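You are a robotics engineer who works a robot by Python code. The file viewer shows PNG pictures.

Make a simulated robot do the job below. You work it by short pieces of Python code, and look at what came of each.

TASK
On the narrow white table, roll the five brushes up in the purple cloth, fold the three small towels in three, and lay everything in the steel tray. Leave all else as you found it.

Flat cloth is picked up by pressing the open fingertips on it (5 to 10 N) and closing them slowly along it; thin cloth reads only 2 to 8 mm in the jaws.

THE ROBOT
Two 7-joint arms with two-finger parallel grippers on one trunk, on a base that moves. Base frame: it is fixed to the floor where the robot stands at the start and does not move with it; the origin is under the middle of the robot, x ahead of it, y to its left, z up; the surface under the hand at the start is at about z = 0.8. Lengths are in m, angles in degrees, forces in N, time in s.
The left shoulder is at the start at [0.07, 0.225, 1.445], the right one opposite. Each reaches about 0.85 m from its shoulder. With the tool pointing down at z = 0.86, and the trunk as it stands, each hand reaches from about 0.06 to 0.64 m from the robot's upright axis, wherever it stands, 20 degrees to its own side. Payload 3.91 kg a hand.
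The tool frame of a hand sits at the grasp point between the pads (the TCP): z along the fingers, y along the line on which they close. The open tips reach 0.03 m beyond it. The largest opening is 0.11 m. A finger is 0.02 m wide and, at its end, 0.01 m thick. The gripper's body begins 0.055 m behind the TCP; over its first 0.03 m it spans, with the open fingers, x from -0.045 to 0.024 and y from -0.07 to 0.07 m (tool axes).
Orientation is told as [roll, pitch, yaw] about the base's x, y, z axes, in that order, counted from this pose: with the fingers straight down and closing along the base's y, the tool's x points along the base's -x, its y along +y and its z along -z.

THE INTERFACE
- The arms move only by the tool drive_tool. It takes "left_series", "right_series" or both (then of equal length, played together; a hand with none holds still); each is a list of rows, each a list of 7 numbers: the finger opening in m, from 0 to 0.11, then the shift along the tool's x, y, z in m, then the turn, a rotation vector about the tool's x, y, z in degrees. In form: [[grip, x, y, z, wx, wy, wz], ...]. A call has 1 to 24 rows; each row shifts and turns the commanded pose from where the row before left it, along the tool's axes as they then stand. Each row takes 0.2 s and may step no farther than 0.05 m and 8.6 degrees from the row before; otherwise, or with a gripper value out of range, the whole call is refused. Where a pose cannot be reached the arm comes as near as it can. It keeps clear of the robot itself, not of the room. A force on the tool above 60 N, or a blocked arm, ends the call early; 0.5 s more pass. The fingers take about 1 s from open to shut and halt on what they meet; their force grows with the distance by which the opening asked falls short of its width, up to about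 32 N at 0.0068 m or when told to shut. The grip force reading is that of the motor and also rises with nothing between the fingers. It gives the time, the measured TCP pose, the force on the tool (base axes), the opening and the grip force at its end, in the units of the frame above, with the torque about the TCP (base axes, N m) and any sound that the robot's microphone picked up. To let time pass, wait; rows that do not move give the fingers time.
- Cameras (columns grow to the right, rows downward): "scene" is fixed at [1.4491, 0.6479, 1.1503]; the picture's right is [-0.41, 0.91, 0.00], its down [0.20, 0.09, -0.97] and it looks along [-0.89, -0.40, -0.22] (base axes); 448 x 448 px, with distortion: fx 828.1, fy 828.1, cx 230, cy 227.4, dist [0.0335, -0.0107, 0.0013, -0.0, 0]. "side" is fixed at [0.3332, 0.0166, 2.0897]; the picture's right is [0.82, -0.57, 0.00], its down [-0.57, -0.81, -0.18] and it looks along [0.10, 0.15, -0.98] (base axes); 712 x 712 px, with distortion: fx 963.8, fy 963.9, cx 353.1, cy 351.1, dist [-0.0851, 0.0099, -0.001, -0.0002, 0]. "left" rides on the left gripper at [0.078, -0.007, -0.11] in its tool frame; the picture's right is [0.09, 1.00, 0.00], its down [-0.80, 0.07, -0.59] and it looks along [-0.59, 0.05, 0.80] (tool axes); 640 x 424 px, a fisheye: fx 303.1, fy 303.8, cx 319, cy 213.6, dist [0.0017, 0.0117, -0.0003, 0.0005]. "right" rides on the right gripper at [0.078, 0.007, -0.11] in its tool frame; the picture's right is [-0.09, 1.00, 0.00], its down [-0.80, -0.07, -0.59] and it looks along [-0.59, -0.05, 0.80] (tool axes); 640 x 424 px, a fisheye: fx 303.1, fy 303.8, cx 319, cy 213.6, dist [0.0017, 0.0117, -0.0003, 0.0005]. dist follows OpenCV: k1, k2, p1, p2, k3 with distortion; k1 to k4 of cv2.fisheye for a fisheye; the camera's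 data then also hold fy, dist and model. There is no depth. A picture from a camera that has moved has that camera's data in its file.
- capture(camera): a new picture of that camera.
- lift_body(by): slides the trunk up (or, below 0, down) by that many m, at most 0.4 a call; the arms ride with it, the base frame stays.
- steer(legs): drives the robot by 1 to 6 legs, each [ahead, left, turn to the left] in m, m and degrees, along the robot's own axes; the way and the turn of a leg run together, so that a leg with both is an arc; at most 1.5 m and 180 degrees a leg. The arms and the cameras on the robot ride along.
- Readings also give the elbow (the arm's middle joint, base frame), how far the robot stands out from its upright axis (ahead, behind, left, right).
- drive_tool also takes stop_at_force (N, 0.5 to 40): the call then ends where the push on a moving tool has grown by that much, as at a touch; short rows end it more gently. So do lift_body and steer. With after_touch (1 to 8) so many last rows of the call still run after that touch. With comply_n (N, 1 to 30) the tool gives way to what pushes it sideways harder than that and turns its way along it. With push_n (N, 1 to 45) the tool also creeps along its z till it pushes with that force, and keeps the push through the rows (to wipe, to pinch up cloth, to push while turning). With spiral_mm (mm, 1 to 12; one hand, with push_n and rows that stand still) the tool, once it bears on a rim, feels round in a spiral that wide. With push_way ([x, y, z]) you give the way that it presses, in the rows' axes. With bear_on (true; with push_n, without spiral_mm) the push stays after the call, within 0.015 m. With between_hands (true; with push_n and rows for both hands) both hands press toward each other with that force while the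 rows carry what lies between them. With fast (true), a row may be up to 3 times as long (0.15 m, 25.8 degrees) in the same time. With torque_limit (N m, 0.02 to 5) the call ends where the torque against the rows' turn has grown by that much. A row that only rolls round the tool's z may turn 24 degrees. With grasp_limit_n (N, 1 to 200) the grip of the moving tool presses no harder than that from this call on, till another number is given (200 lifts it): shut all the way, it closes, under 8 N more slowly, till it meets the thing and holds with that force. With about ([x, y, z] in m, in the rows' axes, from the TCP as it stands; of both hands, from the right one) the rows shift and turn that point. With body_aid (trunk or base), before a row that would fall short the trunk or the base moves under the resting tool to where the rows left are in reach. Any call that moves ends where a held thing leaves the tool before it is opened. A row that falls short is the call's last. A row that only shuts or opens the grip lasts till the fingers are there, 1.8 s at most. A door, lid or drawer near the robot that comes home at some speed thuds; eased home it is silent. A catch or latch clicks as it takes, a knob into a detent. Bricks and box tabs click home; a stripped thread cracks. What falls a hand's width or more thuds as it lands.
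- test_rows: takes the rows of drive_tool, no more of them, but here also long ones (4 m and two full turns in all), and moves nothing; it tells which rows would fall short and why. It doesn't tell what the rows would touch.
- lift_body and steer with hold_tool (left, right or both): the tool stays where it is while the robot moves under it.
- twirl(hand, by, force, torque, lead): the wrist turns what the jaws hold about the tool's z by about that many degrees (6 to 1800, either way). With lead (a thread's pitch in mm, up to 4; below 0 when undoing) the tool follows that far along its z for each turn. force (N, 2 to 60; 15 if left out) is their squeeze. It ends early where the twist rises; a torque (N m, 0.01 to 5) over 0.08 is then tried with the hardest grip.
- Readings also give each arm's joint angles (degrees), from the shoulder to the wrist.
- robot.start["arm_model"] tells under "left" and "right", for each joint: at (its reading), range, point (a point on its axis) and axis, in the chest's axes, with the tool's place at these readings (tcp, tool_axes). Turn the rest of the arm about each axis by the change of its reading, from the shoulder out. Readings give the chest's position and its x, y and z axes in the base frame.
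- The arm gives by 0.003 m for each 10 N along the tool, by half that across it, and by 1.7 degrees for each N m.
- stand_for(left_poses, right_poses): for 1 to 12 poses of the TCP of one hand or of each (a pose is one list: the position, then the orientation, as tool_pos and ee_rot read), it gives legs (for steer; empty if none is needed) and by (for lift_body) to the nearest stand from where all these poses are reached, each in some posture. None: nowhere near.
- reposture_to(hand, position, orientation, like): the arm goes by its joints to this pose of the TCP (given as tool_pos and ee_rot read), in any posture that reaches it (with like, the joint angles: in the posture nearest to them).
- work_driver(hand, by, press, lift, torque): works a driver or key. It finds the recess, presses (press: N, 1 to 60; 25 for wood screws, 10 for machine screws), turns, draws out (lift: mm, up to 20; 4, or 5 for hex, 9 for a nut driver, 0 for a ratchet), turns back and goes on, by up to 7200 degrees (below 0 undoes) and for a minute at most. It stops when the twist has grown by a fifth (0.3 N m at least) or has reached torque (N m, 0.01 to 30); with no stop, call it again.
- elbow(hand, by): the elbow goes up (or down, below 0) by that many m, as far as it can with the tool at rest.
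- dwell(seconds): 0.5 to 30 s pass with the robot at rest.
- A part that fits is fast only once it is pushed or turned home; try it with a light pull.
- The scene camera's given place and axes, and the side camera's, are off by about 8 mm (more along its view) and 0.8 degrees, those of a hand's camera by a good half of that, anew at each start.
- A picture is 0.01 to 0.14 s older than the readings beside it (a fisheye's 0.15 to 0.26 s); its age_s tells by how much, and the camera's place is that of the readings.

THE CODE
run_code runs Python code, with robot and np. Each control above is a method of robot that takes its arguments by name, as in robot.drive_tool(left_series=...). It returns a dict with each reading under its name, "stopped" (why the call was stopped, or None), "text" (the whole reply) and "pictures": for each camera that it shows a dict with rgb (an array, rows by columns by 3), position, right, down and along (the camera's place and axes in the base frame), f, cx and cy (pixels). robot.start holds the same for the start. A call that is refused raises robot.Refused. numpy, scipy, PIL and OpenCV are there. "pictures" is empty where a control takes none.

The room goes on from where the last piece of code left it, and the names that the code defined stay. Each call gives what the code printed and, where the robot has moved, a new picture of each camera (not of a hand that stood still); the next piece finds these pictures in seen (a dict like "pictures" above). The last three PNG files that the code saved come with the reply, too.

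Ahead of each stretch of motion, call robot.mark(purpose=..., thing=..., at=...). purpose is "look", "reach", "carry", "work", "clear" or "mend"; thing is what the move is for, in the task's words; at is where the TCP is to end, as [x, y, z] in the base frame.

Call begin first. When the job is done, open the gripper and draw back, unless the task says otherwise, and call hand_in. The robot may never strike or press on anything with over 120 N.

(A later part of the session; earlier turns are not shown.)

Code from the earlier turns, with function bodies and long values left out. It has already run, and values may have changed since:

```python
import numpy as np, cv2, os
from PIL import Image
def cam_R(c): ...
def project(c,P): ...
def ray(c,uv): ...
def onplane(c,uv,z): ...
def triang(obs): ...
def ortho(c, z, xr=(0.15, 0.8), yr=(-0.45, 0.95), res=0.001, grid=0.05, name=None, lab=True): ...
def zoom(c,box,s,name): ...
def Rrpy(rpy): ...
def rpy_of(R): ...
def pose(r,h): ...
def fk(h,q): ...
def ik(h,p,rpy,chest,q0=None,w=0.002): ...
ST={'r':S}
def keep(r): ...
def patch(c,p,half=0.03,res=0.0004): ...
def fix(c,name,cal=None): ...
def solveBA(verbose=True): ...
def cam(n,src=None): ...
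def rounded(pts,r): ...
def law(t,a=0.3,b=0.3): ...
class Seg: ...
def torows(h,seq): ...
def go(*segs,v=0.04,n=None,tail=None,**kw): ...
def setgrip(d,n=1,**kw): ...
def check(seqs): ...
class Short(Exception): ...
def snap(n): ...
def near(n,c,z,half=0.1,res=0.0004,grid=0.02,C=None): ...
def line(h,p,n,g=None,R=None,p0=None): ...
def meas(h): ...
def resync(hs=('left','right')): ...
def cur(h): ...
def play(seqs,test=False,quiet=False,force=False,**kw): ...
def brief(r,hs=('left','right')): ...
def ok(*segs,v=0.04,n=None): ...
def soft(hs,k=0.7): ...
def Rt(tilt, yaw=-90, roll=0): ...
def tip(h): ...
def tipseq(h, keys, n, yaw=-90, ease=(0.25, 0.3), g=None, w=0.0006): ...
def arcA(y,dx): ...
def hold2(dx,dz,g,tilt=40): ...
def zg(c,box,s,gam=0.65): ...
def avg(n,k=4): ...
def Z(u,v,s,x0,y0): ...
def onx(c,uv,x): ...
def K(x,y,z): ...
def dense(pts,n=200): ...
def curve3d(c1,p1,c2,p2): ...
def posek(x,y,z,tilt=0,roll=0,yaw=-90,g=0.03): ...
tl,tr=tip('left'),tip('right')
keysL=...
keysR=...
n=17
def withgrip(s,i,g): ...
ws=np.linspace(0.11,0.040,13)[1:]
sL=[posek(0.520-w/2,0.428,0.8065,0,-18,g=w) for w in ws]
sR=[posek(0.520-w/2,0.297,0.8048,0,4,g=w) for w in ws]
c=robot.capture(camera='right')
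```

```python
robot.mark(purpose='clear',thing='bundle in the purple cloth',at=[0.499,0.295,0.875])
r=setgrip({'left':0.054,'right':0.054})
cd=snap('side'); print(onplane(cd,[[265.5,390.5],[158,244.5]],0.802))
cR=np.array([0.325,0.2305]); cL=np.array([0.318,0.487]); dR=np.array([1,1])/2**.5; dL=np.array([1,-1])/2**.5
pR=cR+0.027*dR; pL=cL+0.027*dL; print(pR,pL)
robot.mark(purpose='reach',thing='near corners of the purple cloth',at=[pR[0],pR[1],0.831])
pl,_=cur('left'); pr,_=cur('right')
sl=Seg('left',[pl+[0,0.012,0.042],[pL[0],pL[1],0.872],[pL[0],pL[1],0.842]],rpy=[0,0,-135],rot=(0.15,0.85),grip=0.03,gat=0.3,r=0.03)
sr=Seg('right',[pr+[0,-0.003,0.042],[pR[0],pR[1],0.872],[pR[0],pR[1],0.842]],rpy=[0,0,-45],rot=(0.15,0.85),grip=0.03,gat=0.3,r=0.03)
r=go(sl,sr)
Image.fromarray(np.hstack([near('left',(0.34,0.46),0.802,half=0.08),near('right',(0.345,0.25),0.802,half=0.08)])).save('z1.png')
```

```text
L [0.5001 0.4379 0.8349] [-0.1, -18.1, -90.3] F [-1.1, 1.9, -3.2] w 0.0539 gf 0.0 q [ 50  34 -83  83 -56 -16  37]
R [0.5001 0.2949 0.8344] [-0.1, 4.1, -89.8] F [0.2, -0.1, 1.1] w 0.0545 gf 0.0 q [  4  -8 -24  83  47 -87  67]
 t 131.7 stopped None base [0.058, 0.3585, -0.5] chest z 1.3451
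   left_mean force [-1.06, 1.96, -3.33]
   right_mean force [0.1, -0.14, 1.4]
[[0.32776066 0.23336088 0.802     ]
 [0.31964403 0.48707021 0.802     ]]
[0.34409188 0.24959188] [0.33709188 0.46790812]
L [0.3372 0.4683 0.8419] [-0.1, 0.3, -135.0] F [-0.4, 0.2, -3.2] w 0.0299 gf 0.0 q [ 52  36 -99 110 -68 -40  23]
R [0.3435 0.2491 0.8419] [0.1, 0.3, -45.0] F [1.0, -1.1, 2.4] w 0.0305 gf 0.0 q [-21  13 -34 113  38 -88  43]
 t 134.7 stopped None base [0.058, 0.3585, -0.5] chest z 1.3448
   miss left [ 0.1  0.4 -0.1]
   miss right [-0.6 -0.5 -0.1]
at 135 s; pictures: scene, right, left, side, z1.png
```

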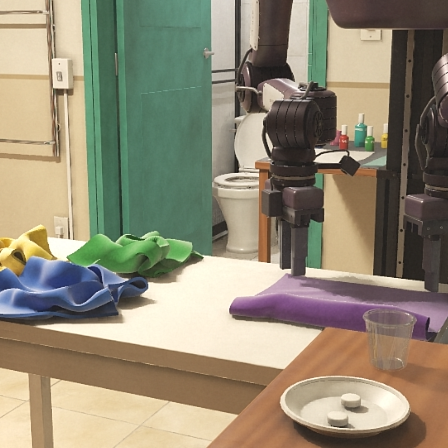

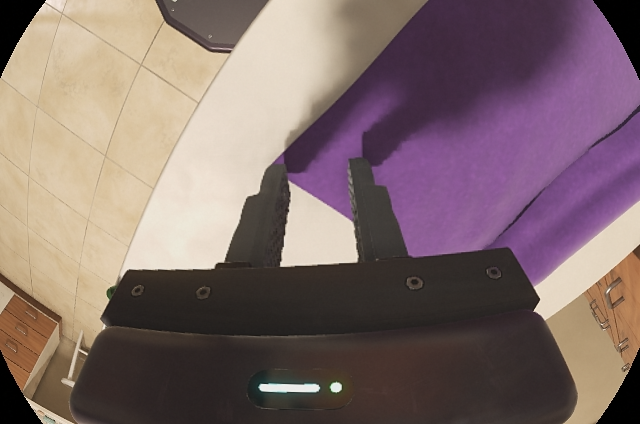

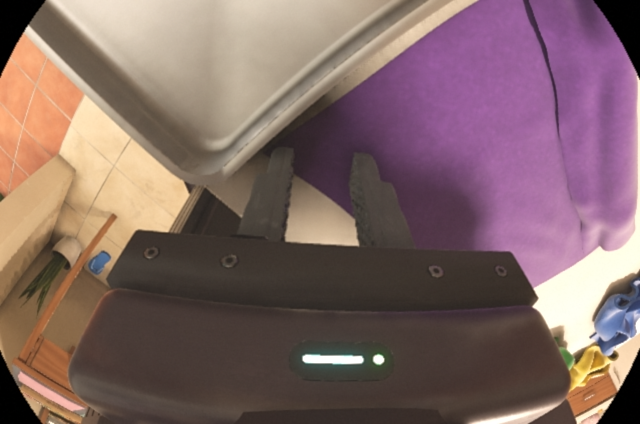

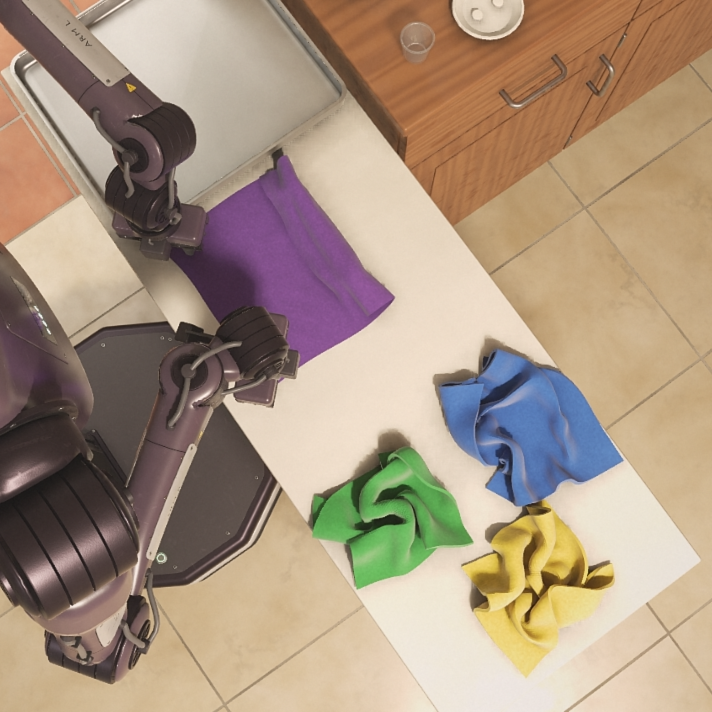

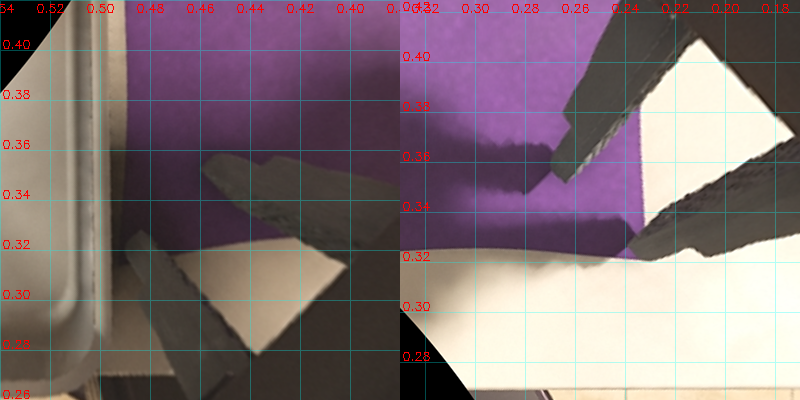

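```python
def pinchseq(h,c,d,yaw,w=0.03,zp=0.829,shift=None,ndown=4,tilt=0):
    # c: centre xy; d: unit xy towards the finger that is to stay still
    p0,_=cur(h); R=Rrpy([0,0,yaw]); c=np.array(c,float); shift=(w-0.003)/2 if shift is None else shift
    out=[]
    for i in range(ndown):
        u=law((i+1)/ndown,0.2,0.7); out.append((p0+(np.r_[c,zp+0.0006]-p0)*u,R,w))
    k=int(np.ceil((w-0.012)/0.006)); gs=[w-(w-0.012)*(i+1)/k for i in range(k)]+[0.0]*4
    m=len(gs)-2
    for i,g in enumerate(gs):
        s=max(0,i-1)/m; z=zp+0.0006*max(0,1-(i+1)/2)
        out.append((np.r_[c+np.array(d)*shift*s,z],R,g))
    return out
r=play({'left':pinchseq('left',[0.3338,0.469],dL,-135),'right':pinchseq('right',[0.341,0.251],dR,-45)},grasp_limit_n=20)
Image.fromarray(np.hstack([zg(snap('right'),(220,60,410,270),4,0.6),zg(snap('left'),(240,60,430,270),4,0.6)])).save('z1.png')
```

```text
L [0.3427 0.4599 0.8314] [-0.2, 0.0, -135.3] F [-3.1, -0.1, 5.6] w 0.0 gf 11.0 q [ 51  34 -99 106 -67 -39  21]
R [0.3499 0.2602 0.8313] [0.0, -0.1, -45.0] F [-0.4, -2.5, 7.3] w 0.0018 gf 31.7 q [-19  12 -36 109  38 -86  44]
 t 138.4 stopped None base [0.0579, 0.3585, -0.5] chest z 1.3448
   miss left [-0.6  0.4  2.4]
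   miss right [-0.6 -0.3  2.3]
at 138 s; pictures: scene, right, left, side, z1.png
```

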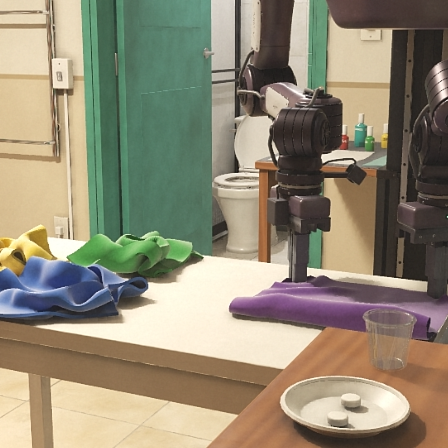

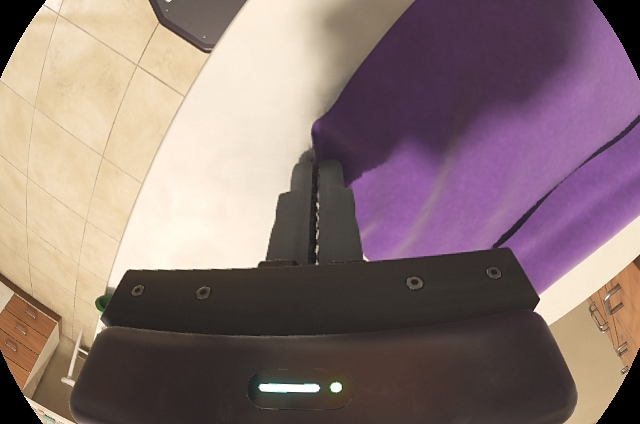

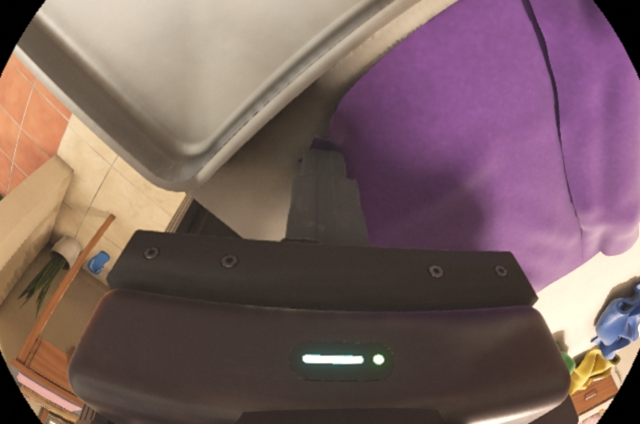

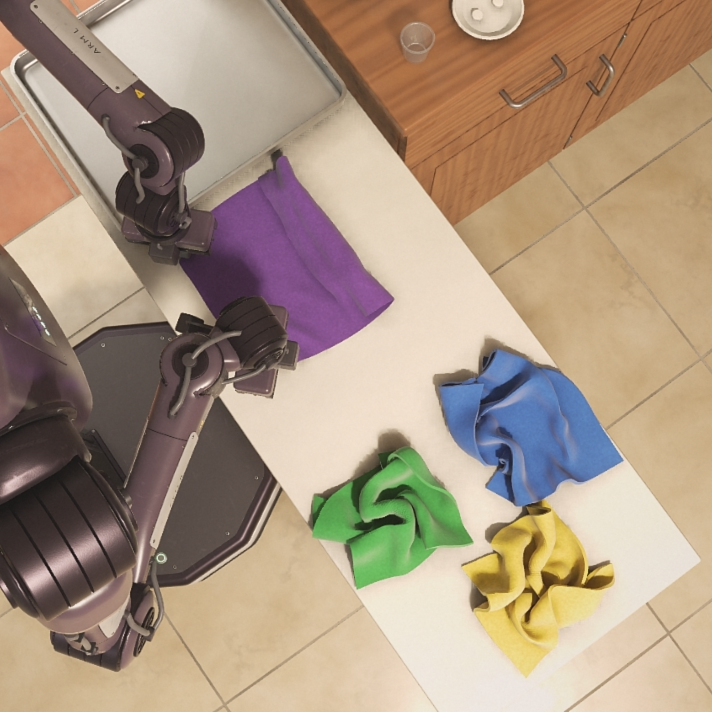

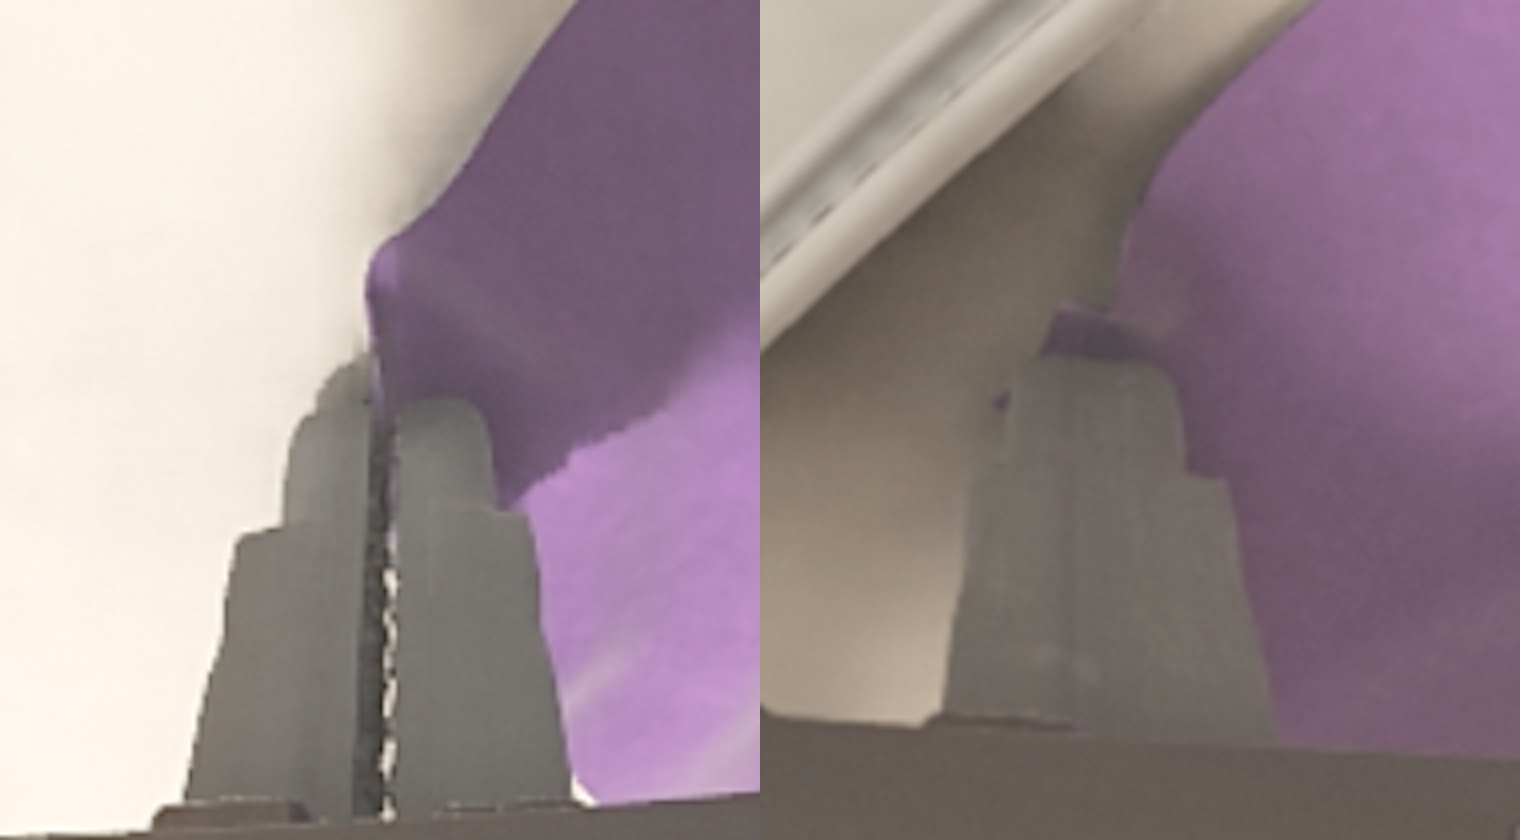

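```python
robot.mark(purpose='mend',thing='near left corner of the purple cloth',at=[0.345,0.458,0.842])
pl,_=cur('left'); pr,_=cur('right'); RL=Rrpy([0,0,-135]); RR=Rrpy([0,0,-45])
r=play({'left':[(np.r_[pl[:2],0.837],RL,0.0),(np.r_[pl[:2],0.843],RL,0.04),(np.r_[pl[:2],0.845],RL,0.04)],'right':[(np.r_[pr[:2],0.832],RR,0.0)]*3})
Image.fromarray(np.hstack([zg(snap('left'),(220,60,430,270),4,0.6),cv2.resize((255*(near('left',(0.345,0.46),0.802,half=0.06,res=0.0003,grid=0.01)/255.)**0.6).astype(np.uint8),(840,840))])).save('z1.png')
```

```text
L [0.343  0.46   0.8454] [-0.2, -0.1, -135.3] F [-0.3, 0.0, -2.8] w 0.04 gf 0.0 q [ 52  35 -98 109 -70 -39  24]
R [0.3498 0.2599 0.8319] [-0.1, -0.1, -45.0] F [0.5, -1.3, 1.0] w 0.0019 gf 19.3 q [-19  12 -36 110  38 -87  44]
 t 139.4 stopped None base [0.058, 0.3585, -0.5] chest z 1.3448
   miss left [-0.3  0.5  0.4]
   miss right [-0.7 -0.6 -0.1]
at 139 s; pictures: scene, left, side, z1.png
```

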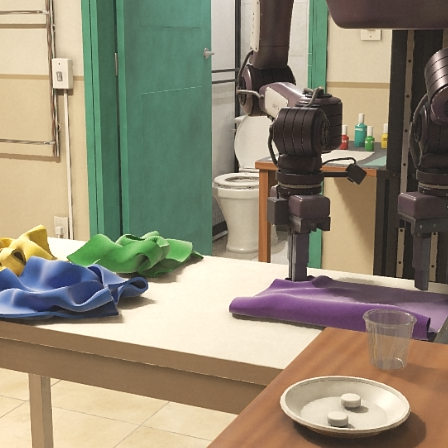

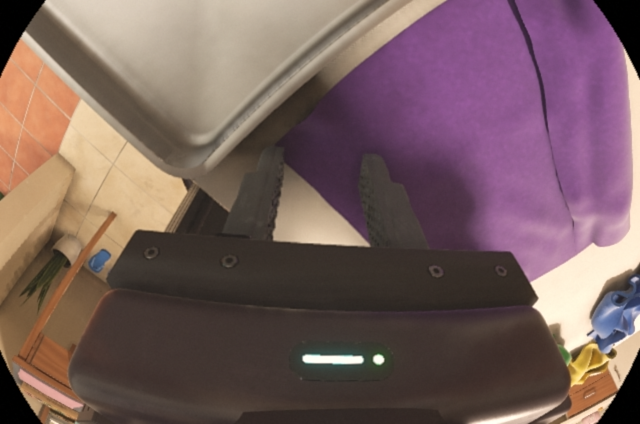

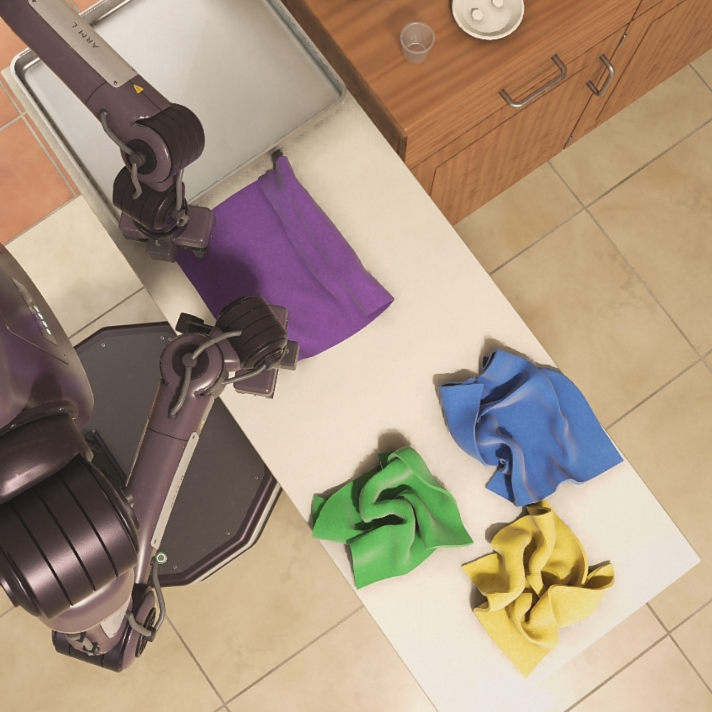

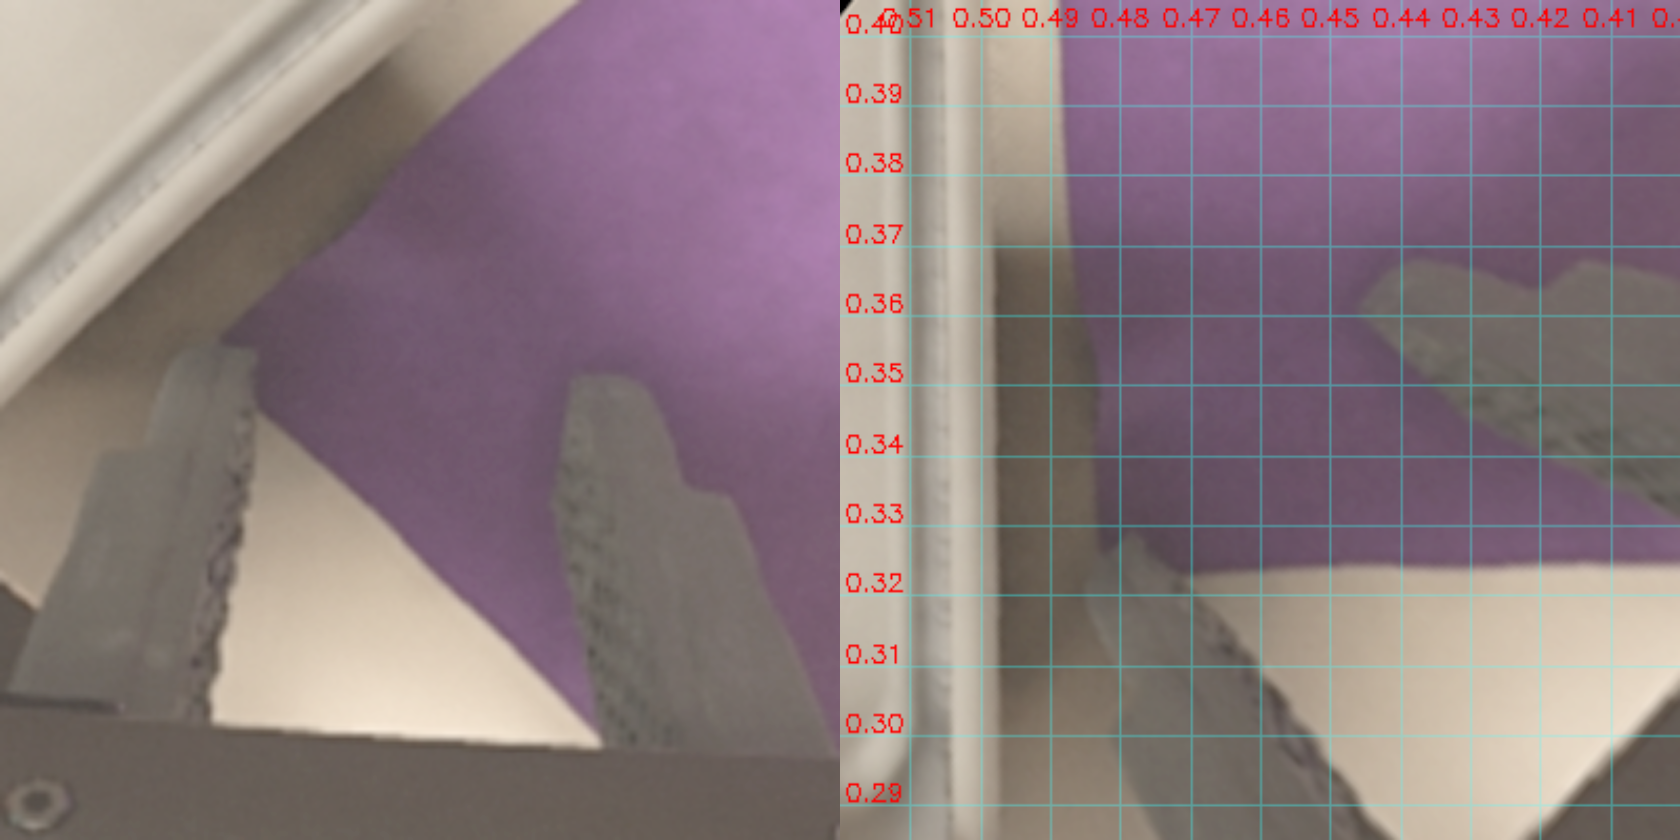

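```python
def pinchseq(h,c,d,yaw,w=0.03,zp=0.829,shift=None,ndown=4,step=0.005,lag=2):
    p0,_=cur(h); R=Rrpy([0,0,yaw]); c=np.array(c,float); shift=(w-0.003)/2 if shift is None else shift
    out=[]
    for i in range(ndown):
        u=law((i+1)/ndown,0.2,0.7); out.append((p0+(np.r_[c,zp+0.0006]-p0)*u,R,w))
    k=int(np.ceil((w-0.012)/step)); gs=[w-(w-0.012)*(i+1)/k for i in range(k)]+[0.0]*(2+lag)
    m=len(gs)-lag
    for i,g in enumerate(gs):
        s=max(0,i+1-lag)/m; z=zp+0.0006*max(0,1-(i+1)/2)
        out.append((np.r_[c+np.array(d)*shift*s,z],R,g))
    return out
c=np.array([0.322,0.483])+dL*0.035
robot.mark(purpose='reach',thing='near left corner of the purple cloth',at=[c[0],c[1],0.831])
sq=pinchseq('left',c,dL,-135,w=0.052,shift=0.02,ndown=5,step=0.004); print(len(sq))
r=play({'left':sq},grasp_limit_n=20)
Image.fromarray(zg(snap('left'),(220,60,430,270),4,0.6)).save('z1.png')
```

```text
19
L [0.361  0.444  0.8314] [-0.2, 0.0, -135.4] F [-1.9, 2.5, 5.5] w 0.0022 gf 19.3 q [ 52  31 -98 102 -68 -37  22]
 t 144.5 stopped None base [0.058, 0.3585, -0.5] chest z 1.3453
   miss left [ 0.1 -0.1  2.4]
at 145 s; pictures: scene, left, side, z1.png
```

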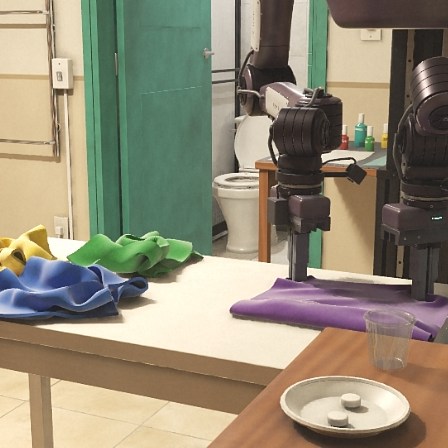

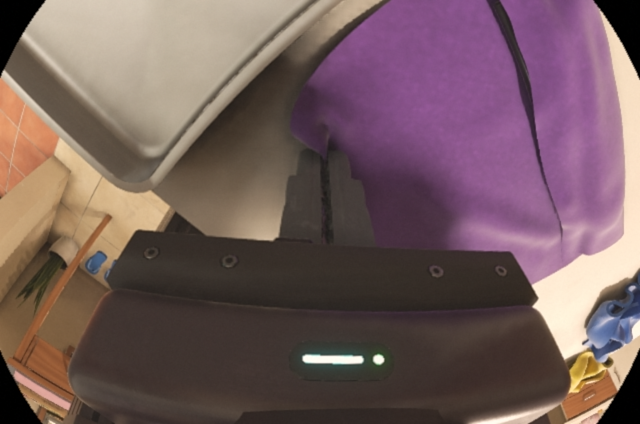

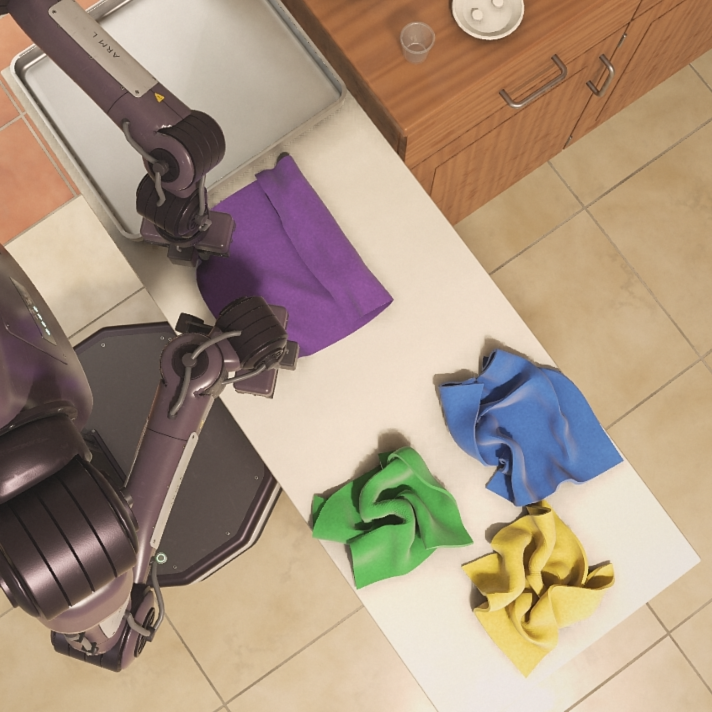

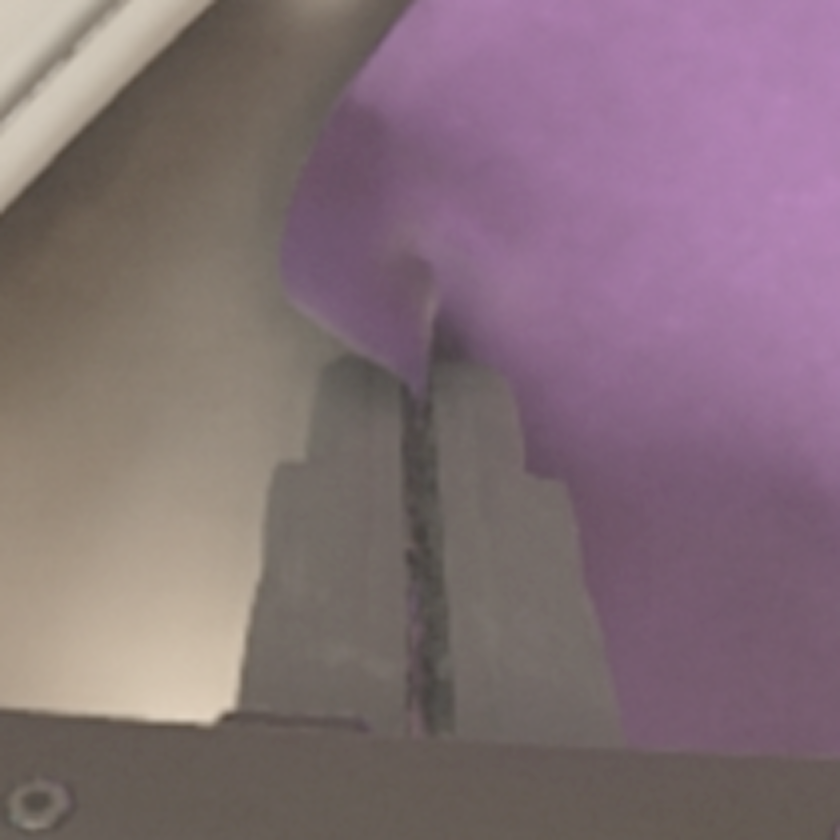

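```python
def gam(im,g=0.65): return (255*(im/255.)**g).astype(np.uint8)
Image.fromarray(gam(near('side',(0.45,0.36),0.808,half=0.16,res=0.00032,grid=0.02))).save('z3.png')
Image.fromarray(gam(near('left',(0.45,0.37),0.805,half=0.14,res=0.00032,grid=0.02))).save('z2.png')
```

```text
at 145 s; pictures: z3.png, z2.png
```

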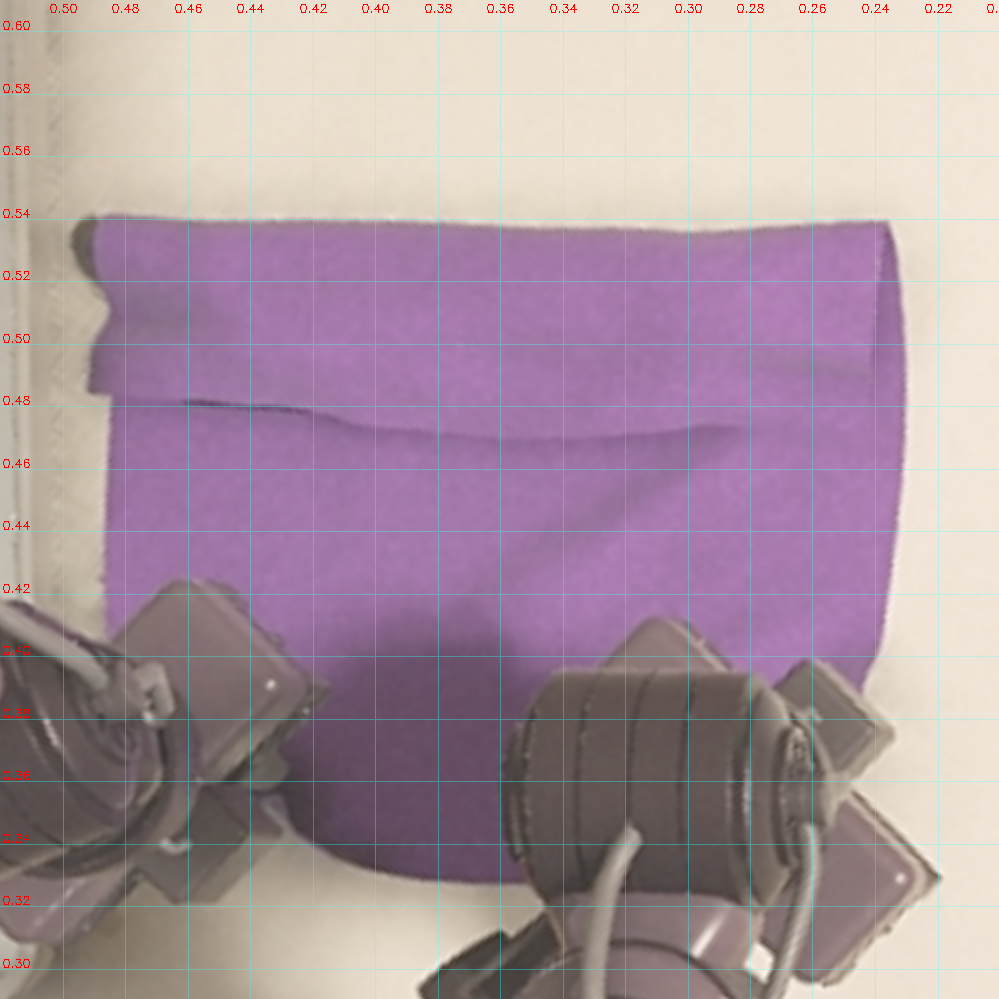

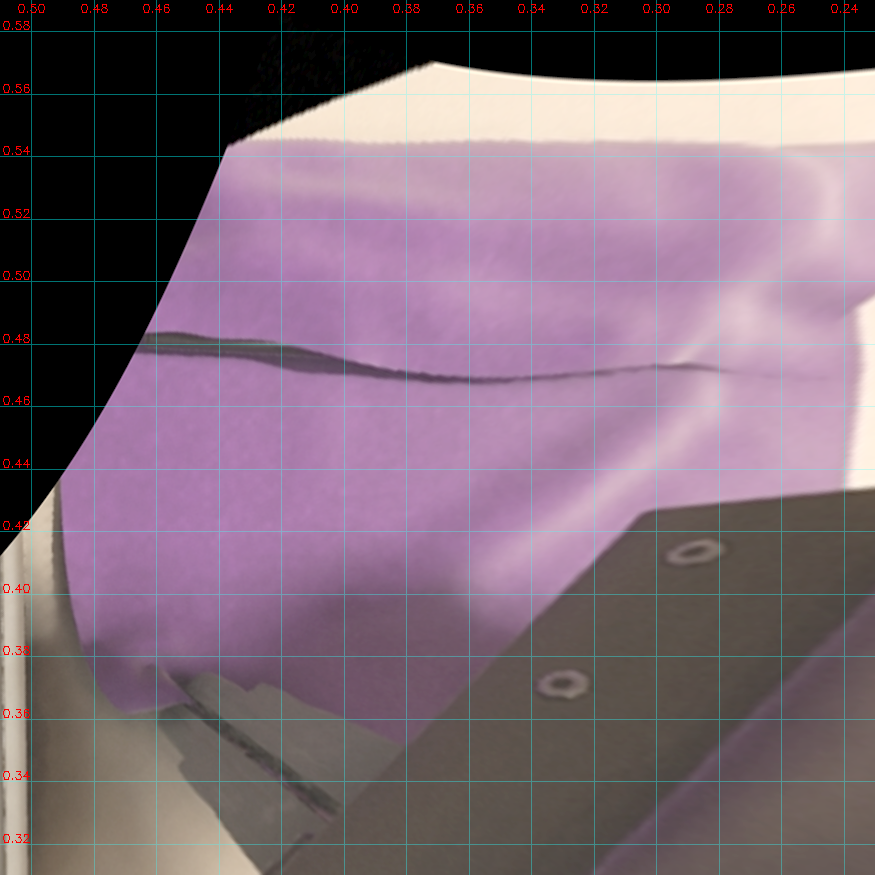

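```python
robot.mark(purpose='work',thing='wrap the tail of the purple cloth around the brushes',at=[0.565,0.255,0.845])
tl,tr=tip('left'),tip('right')
keysR=[tuple(tr)+(0,),(0.358,0.258,0.835,-2),(0.385,0.255,0.874,-7),(0.43,0.254,0.903,-12),(0.48,0.254,0.912,-16)]
keysL=[tuple(tl)+(0,),(0.368,0.447,0.834,-2),(0.394,0.451,0.872,-7),(0.438,0.453,0.900,-12),(0.486,0.453,0.909,-16)]
r=play({'left':tipseq('left',keysL,12,yaw=-135,ease=(0.3,0.25)),'right':tipseq('right',keysR,12,yaw=-45,ease=(0.3,0.25))})
Image.fromarray(zg(snap('scene'),(215,190,448,350),5,0.9)).save('z2.png')
```

```text
Traceback (most recent call last):
  File "code58", line 6, in <module>
    r=play({'left':tipseq('left',keysL,12,yaw=-135,ease=(0.3,0.25)),'right':tipseq('right',keysR,12,yaw=-45,ease=(0.3,0.25))})
  File "code15", line 15, in play
    if 'every row is in reach' not in t and not force: raise Short(t)
                                                       ^^^^^^^^^^^^^^
Short: right hand would fall short: row 8, 9, 10, 11 (row 8: joint 6 at its end (1 is at the shoulder); short by 0.004 m and 0.0 degrees; another posture of the arm reaches the last pose; with body_aid the robot looks for a place from which the rows are in reach)
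at 145 s; pictures: scene, side
```

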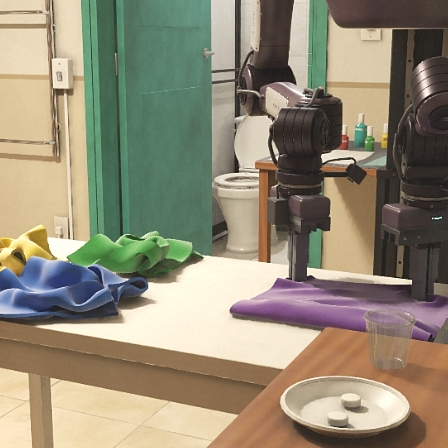

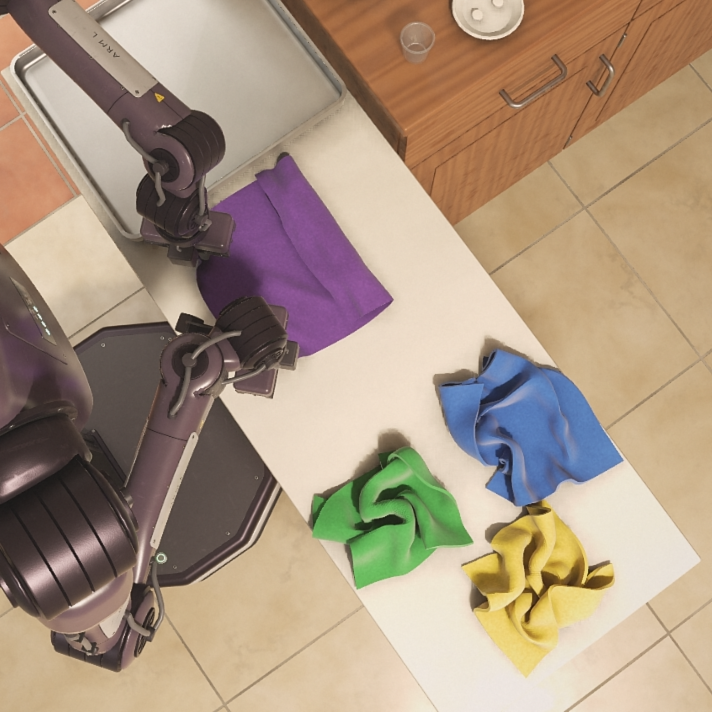

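```python
keysR=[tuple(tr)+(0,),(0.358,0.258,0.835,0),(0.385,0.255,0.872,0),(0.43,0.254,0.899,-1),(0.485,0.254,0.906,-5)]
keysL=[tuple(tl)+(0,),(0.368,0.447,0.834,0),(0.394,0.451,0.870,0),(0.438,0.453,0.896,-1),(0.491,0.453,0.903,-5)]
r=play({'left':tipseq('left',keysL,12,yaw=-135,ease=(0.3,0.25)),'right':tipseq('right',keysR,12,yaw=-45,ease=(0.3,0.25))})
Image.fromarray(zg(snap('scene'),(215,190,448,350),5,0.9)).save('z2.png')
```

```text
L [0.4933 0.452  0.9329] [-3.4, -3.4, -135.2] F [-1.7, -2.2, -1.7] w 0.0022 gf 19.6 q [  81   26 -106   92  -72   -5   22]
R [0.4866 0.254  0.9359] [-3.1, 3.6, -45.1] F [0.1, 1.1, 0.4] w 0.0019 gf 19.5 q [   8    7  -30  102   33 -112   42]
 t 147.8 stopped None base [0.058, 0.3585, -0.5] chest z 1.3439
   miss left [-0.3 -1.   0. ]
   miss right [-1.  0.  0.]
at 148 s; pictures: scene, right, left, side, z2.png
```

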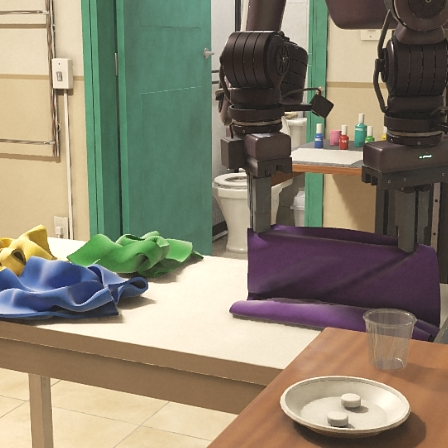

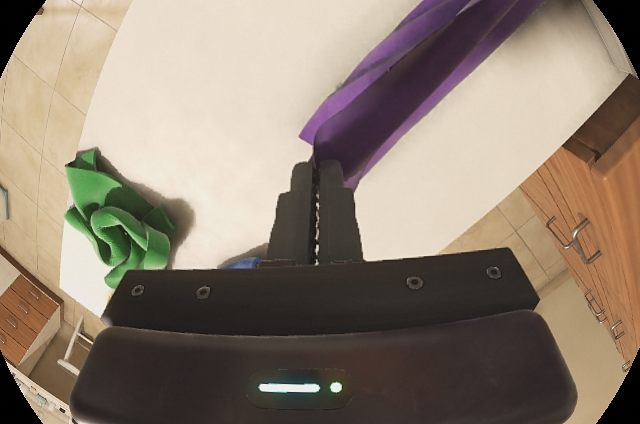

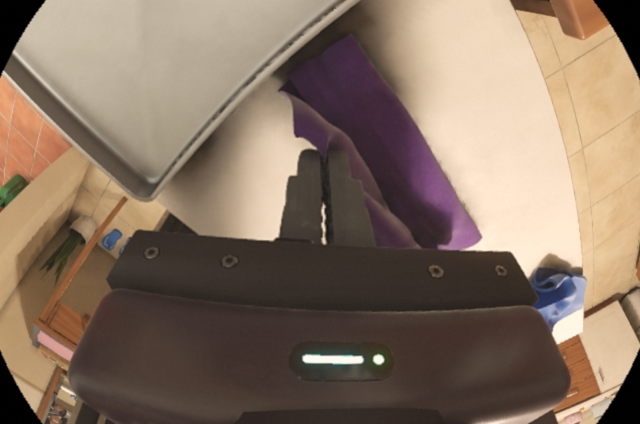

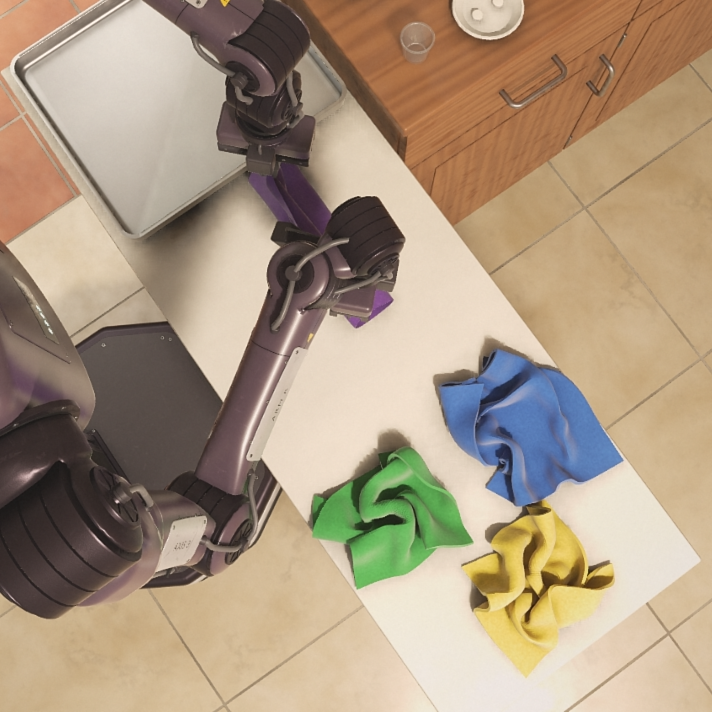

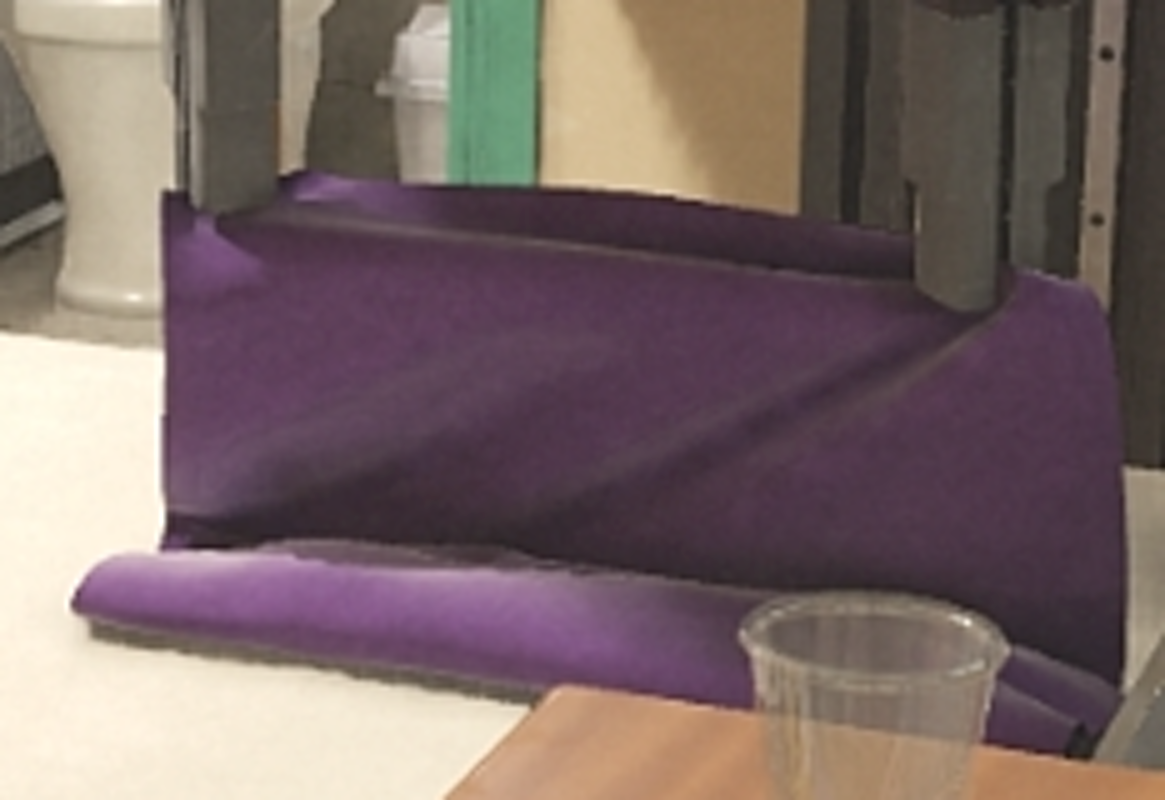

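```python
keysR=[(0.485,0.254,0.906,-5),(0.522,0.254,0.888,-12),(0.551,0.254,0.855,-19),(0.564,0.254,0.822,-24)]
keysL=[(0.491,0.453,0.903,-5),(0.527,0.451,0.885,-12),(0.555,0.450,0.853,-19),(0.567,0.450,0.822,-24)]
sL,sR=tipseq('left',keysL,10,yaw=-135,ease=(0.25,0.35)),tipseq('right',keysR,10,yaw=-45,ease=(0.25,0.35))
print(check({'left':sL,'right':sR}))
r=play({'left':sL,'right':sR})
Image.fromarray(zg(snap('scene'),(215,230,448,350),5,0.9)).save('z2.png')
```

```text
left hand would fall short: row 9 (row 9: joint 3 at its end (1 is at the shoulder); short by 0.008 m and 1.0 degrees; another posture of the arm reaches the last pose; with body_aid the robot looks for a place from which the rows are in reach)
Traceback (most recent call last):
  File "code60", line 6, in <module>
    r=play({'left':sL,'right':sR})
  File "code15", line 15, in play
    if 'every row is in reach' not in t and not force: raise Short(t)
                                                       ^^^^^^^^^^^^^^
Short: left hand would fall short: row 9 (row 9: joint 3 at its end (1 is at the shoulder); short by 0.008 m and 1.0 degrees; another posture of the arm reaches the last pose; with body_aid the robot looks for a place from which the rows are in reach)
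at 148 s; pictures: scene, side
```

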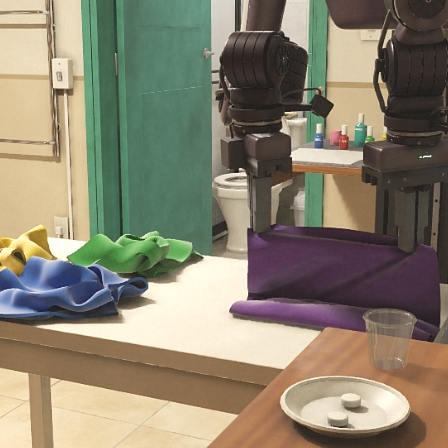

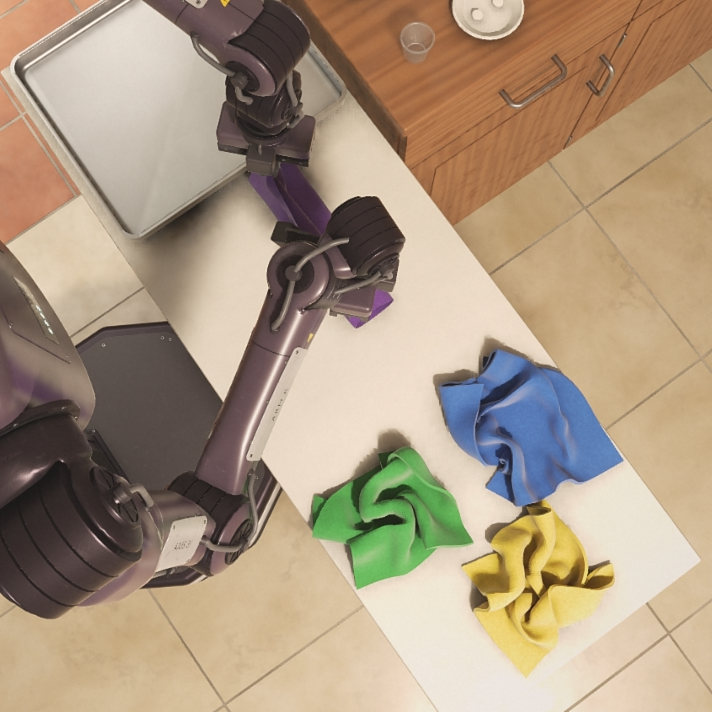

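```python
print(ST['r']['left_elbow'])
r=keep(robot.elbow(hand='left',by=-0.2)); brief(r); print(r['left_elbow'],r['text'][-400:] if r['stopped'] else '')
soft(['left'],0.5)
sL,sR=tipseq('left',keysL,10,yaw=-135,ease=(0.25,0.35)),tipseq('right',keysR,10,yaw=-45,ease=(0.25,0.35))
print(check({'left':sL,'right':sR}))
```

```text
[0.406, 0.699, 1.295]
L [0.4933 0.4524 0.9326] [-3.4, -3.5, -135.2] F [-0.2, -3.9, -0.4] w 0.0022 gf 19.4 q [ 70  27 -90  90 -82 -14  17]
R [0.4872 0.2539 0.9359] [-3.1, 3.6, -45.1] F [0.5, 1.8, 0.1] w 0.0019 gf 18.7 q [   8    7  -30  102   33 -112   42]
 t 148.9 stopped None base [0.058, 0.3585, -0.5] chest z 1.3448
   left hand out of reach, approached as far as the arm can row 1
[0.39, 0.706, 1.248] 
left hand would fall short: row 9, 10 (row 9: joint 3 at its end (1 is at the shoulder); short by 0.008 m and 1.0 degrees; another posture of the arm reaches the last pose; with body_aid the robot looks for a place from which the rows are in reach)
at 149 s; pictures: scene, side
```

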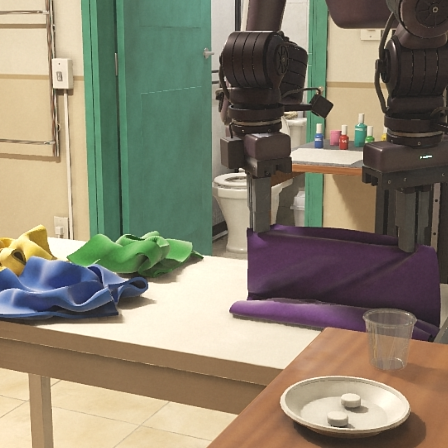

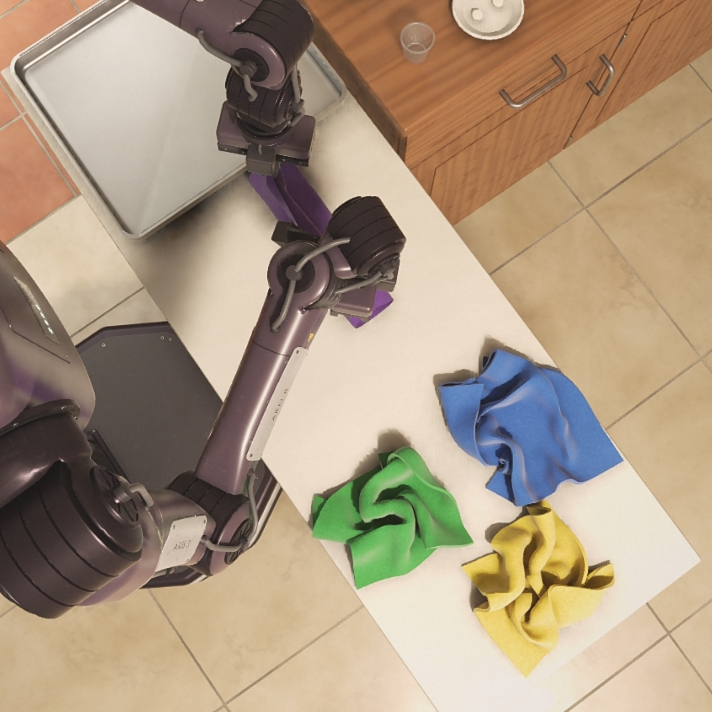

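```python
for tl_ in (-18,-12,-6,0):
    keysL=[(0.491,0.453,0.903,-5),(0.527,0.451,0.885,-5+(tl_+5)*.4),(0.555,0.450,0.853,-5+(tl_+5)*.75),(0.567,0.450,0.822,tl_)]
    sL,sR=tipseq('left',keysL,10,yaw=-135,ease=(0.25,0.35)),tipseq('right',keysR,10,yaw=-45,ease=(0.25,0.35))
    t=check({'left':sL,'right':sR}); print(tl_,t[:120])
    if 'every row' in t: break
TL=tl_
r=play({'left':sL,'right':sR})
Image.fromarray(zg(snap('scene'),(215,230,448,350),5,0.9)).save('z2.png')
```

```text
-18 every row is in reach
L [0.5796 0.4484 0.8494] [-12.8, -12.4, -133.4] F [0.0, -0.9, -2.5] w 0.0022 gf 19.1 q [  71   -7 -125   24  -73   30   -8]
R [0.5764 0.2538 0.8492] [-17.3, 16.8, -47.7] F [1.4, -0.8, 1.8] w 0.0018 gf 19.3 q [  33   -9  -13   45   25 -104   35]
 t 151.8 stopped None base [0.058, 0.3585, -0.5] chest z 1.3446
   miss left [ 3.3 -1.6 -1.1]
   miss right [ 0.2 -0.2 -0.2]
at 152 s; pictures: scene, right, left, side, z2.png
```

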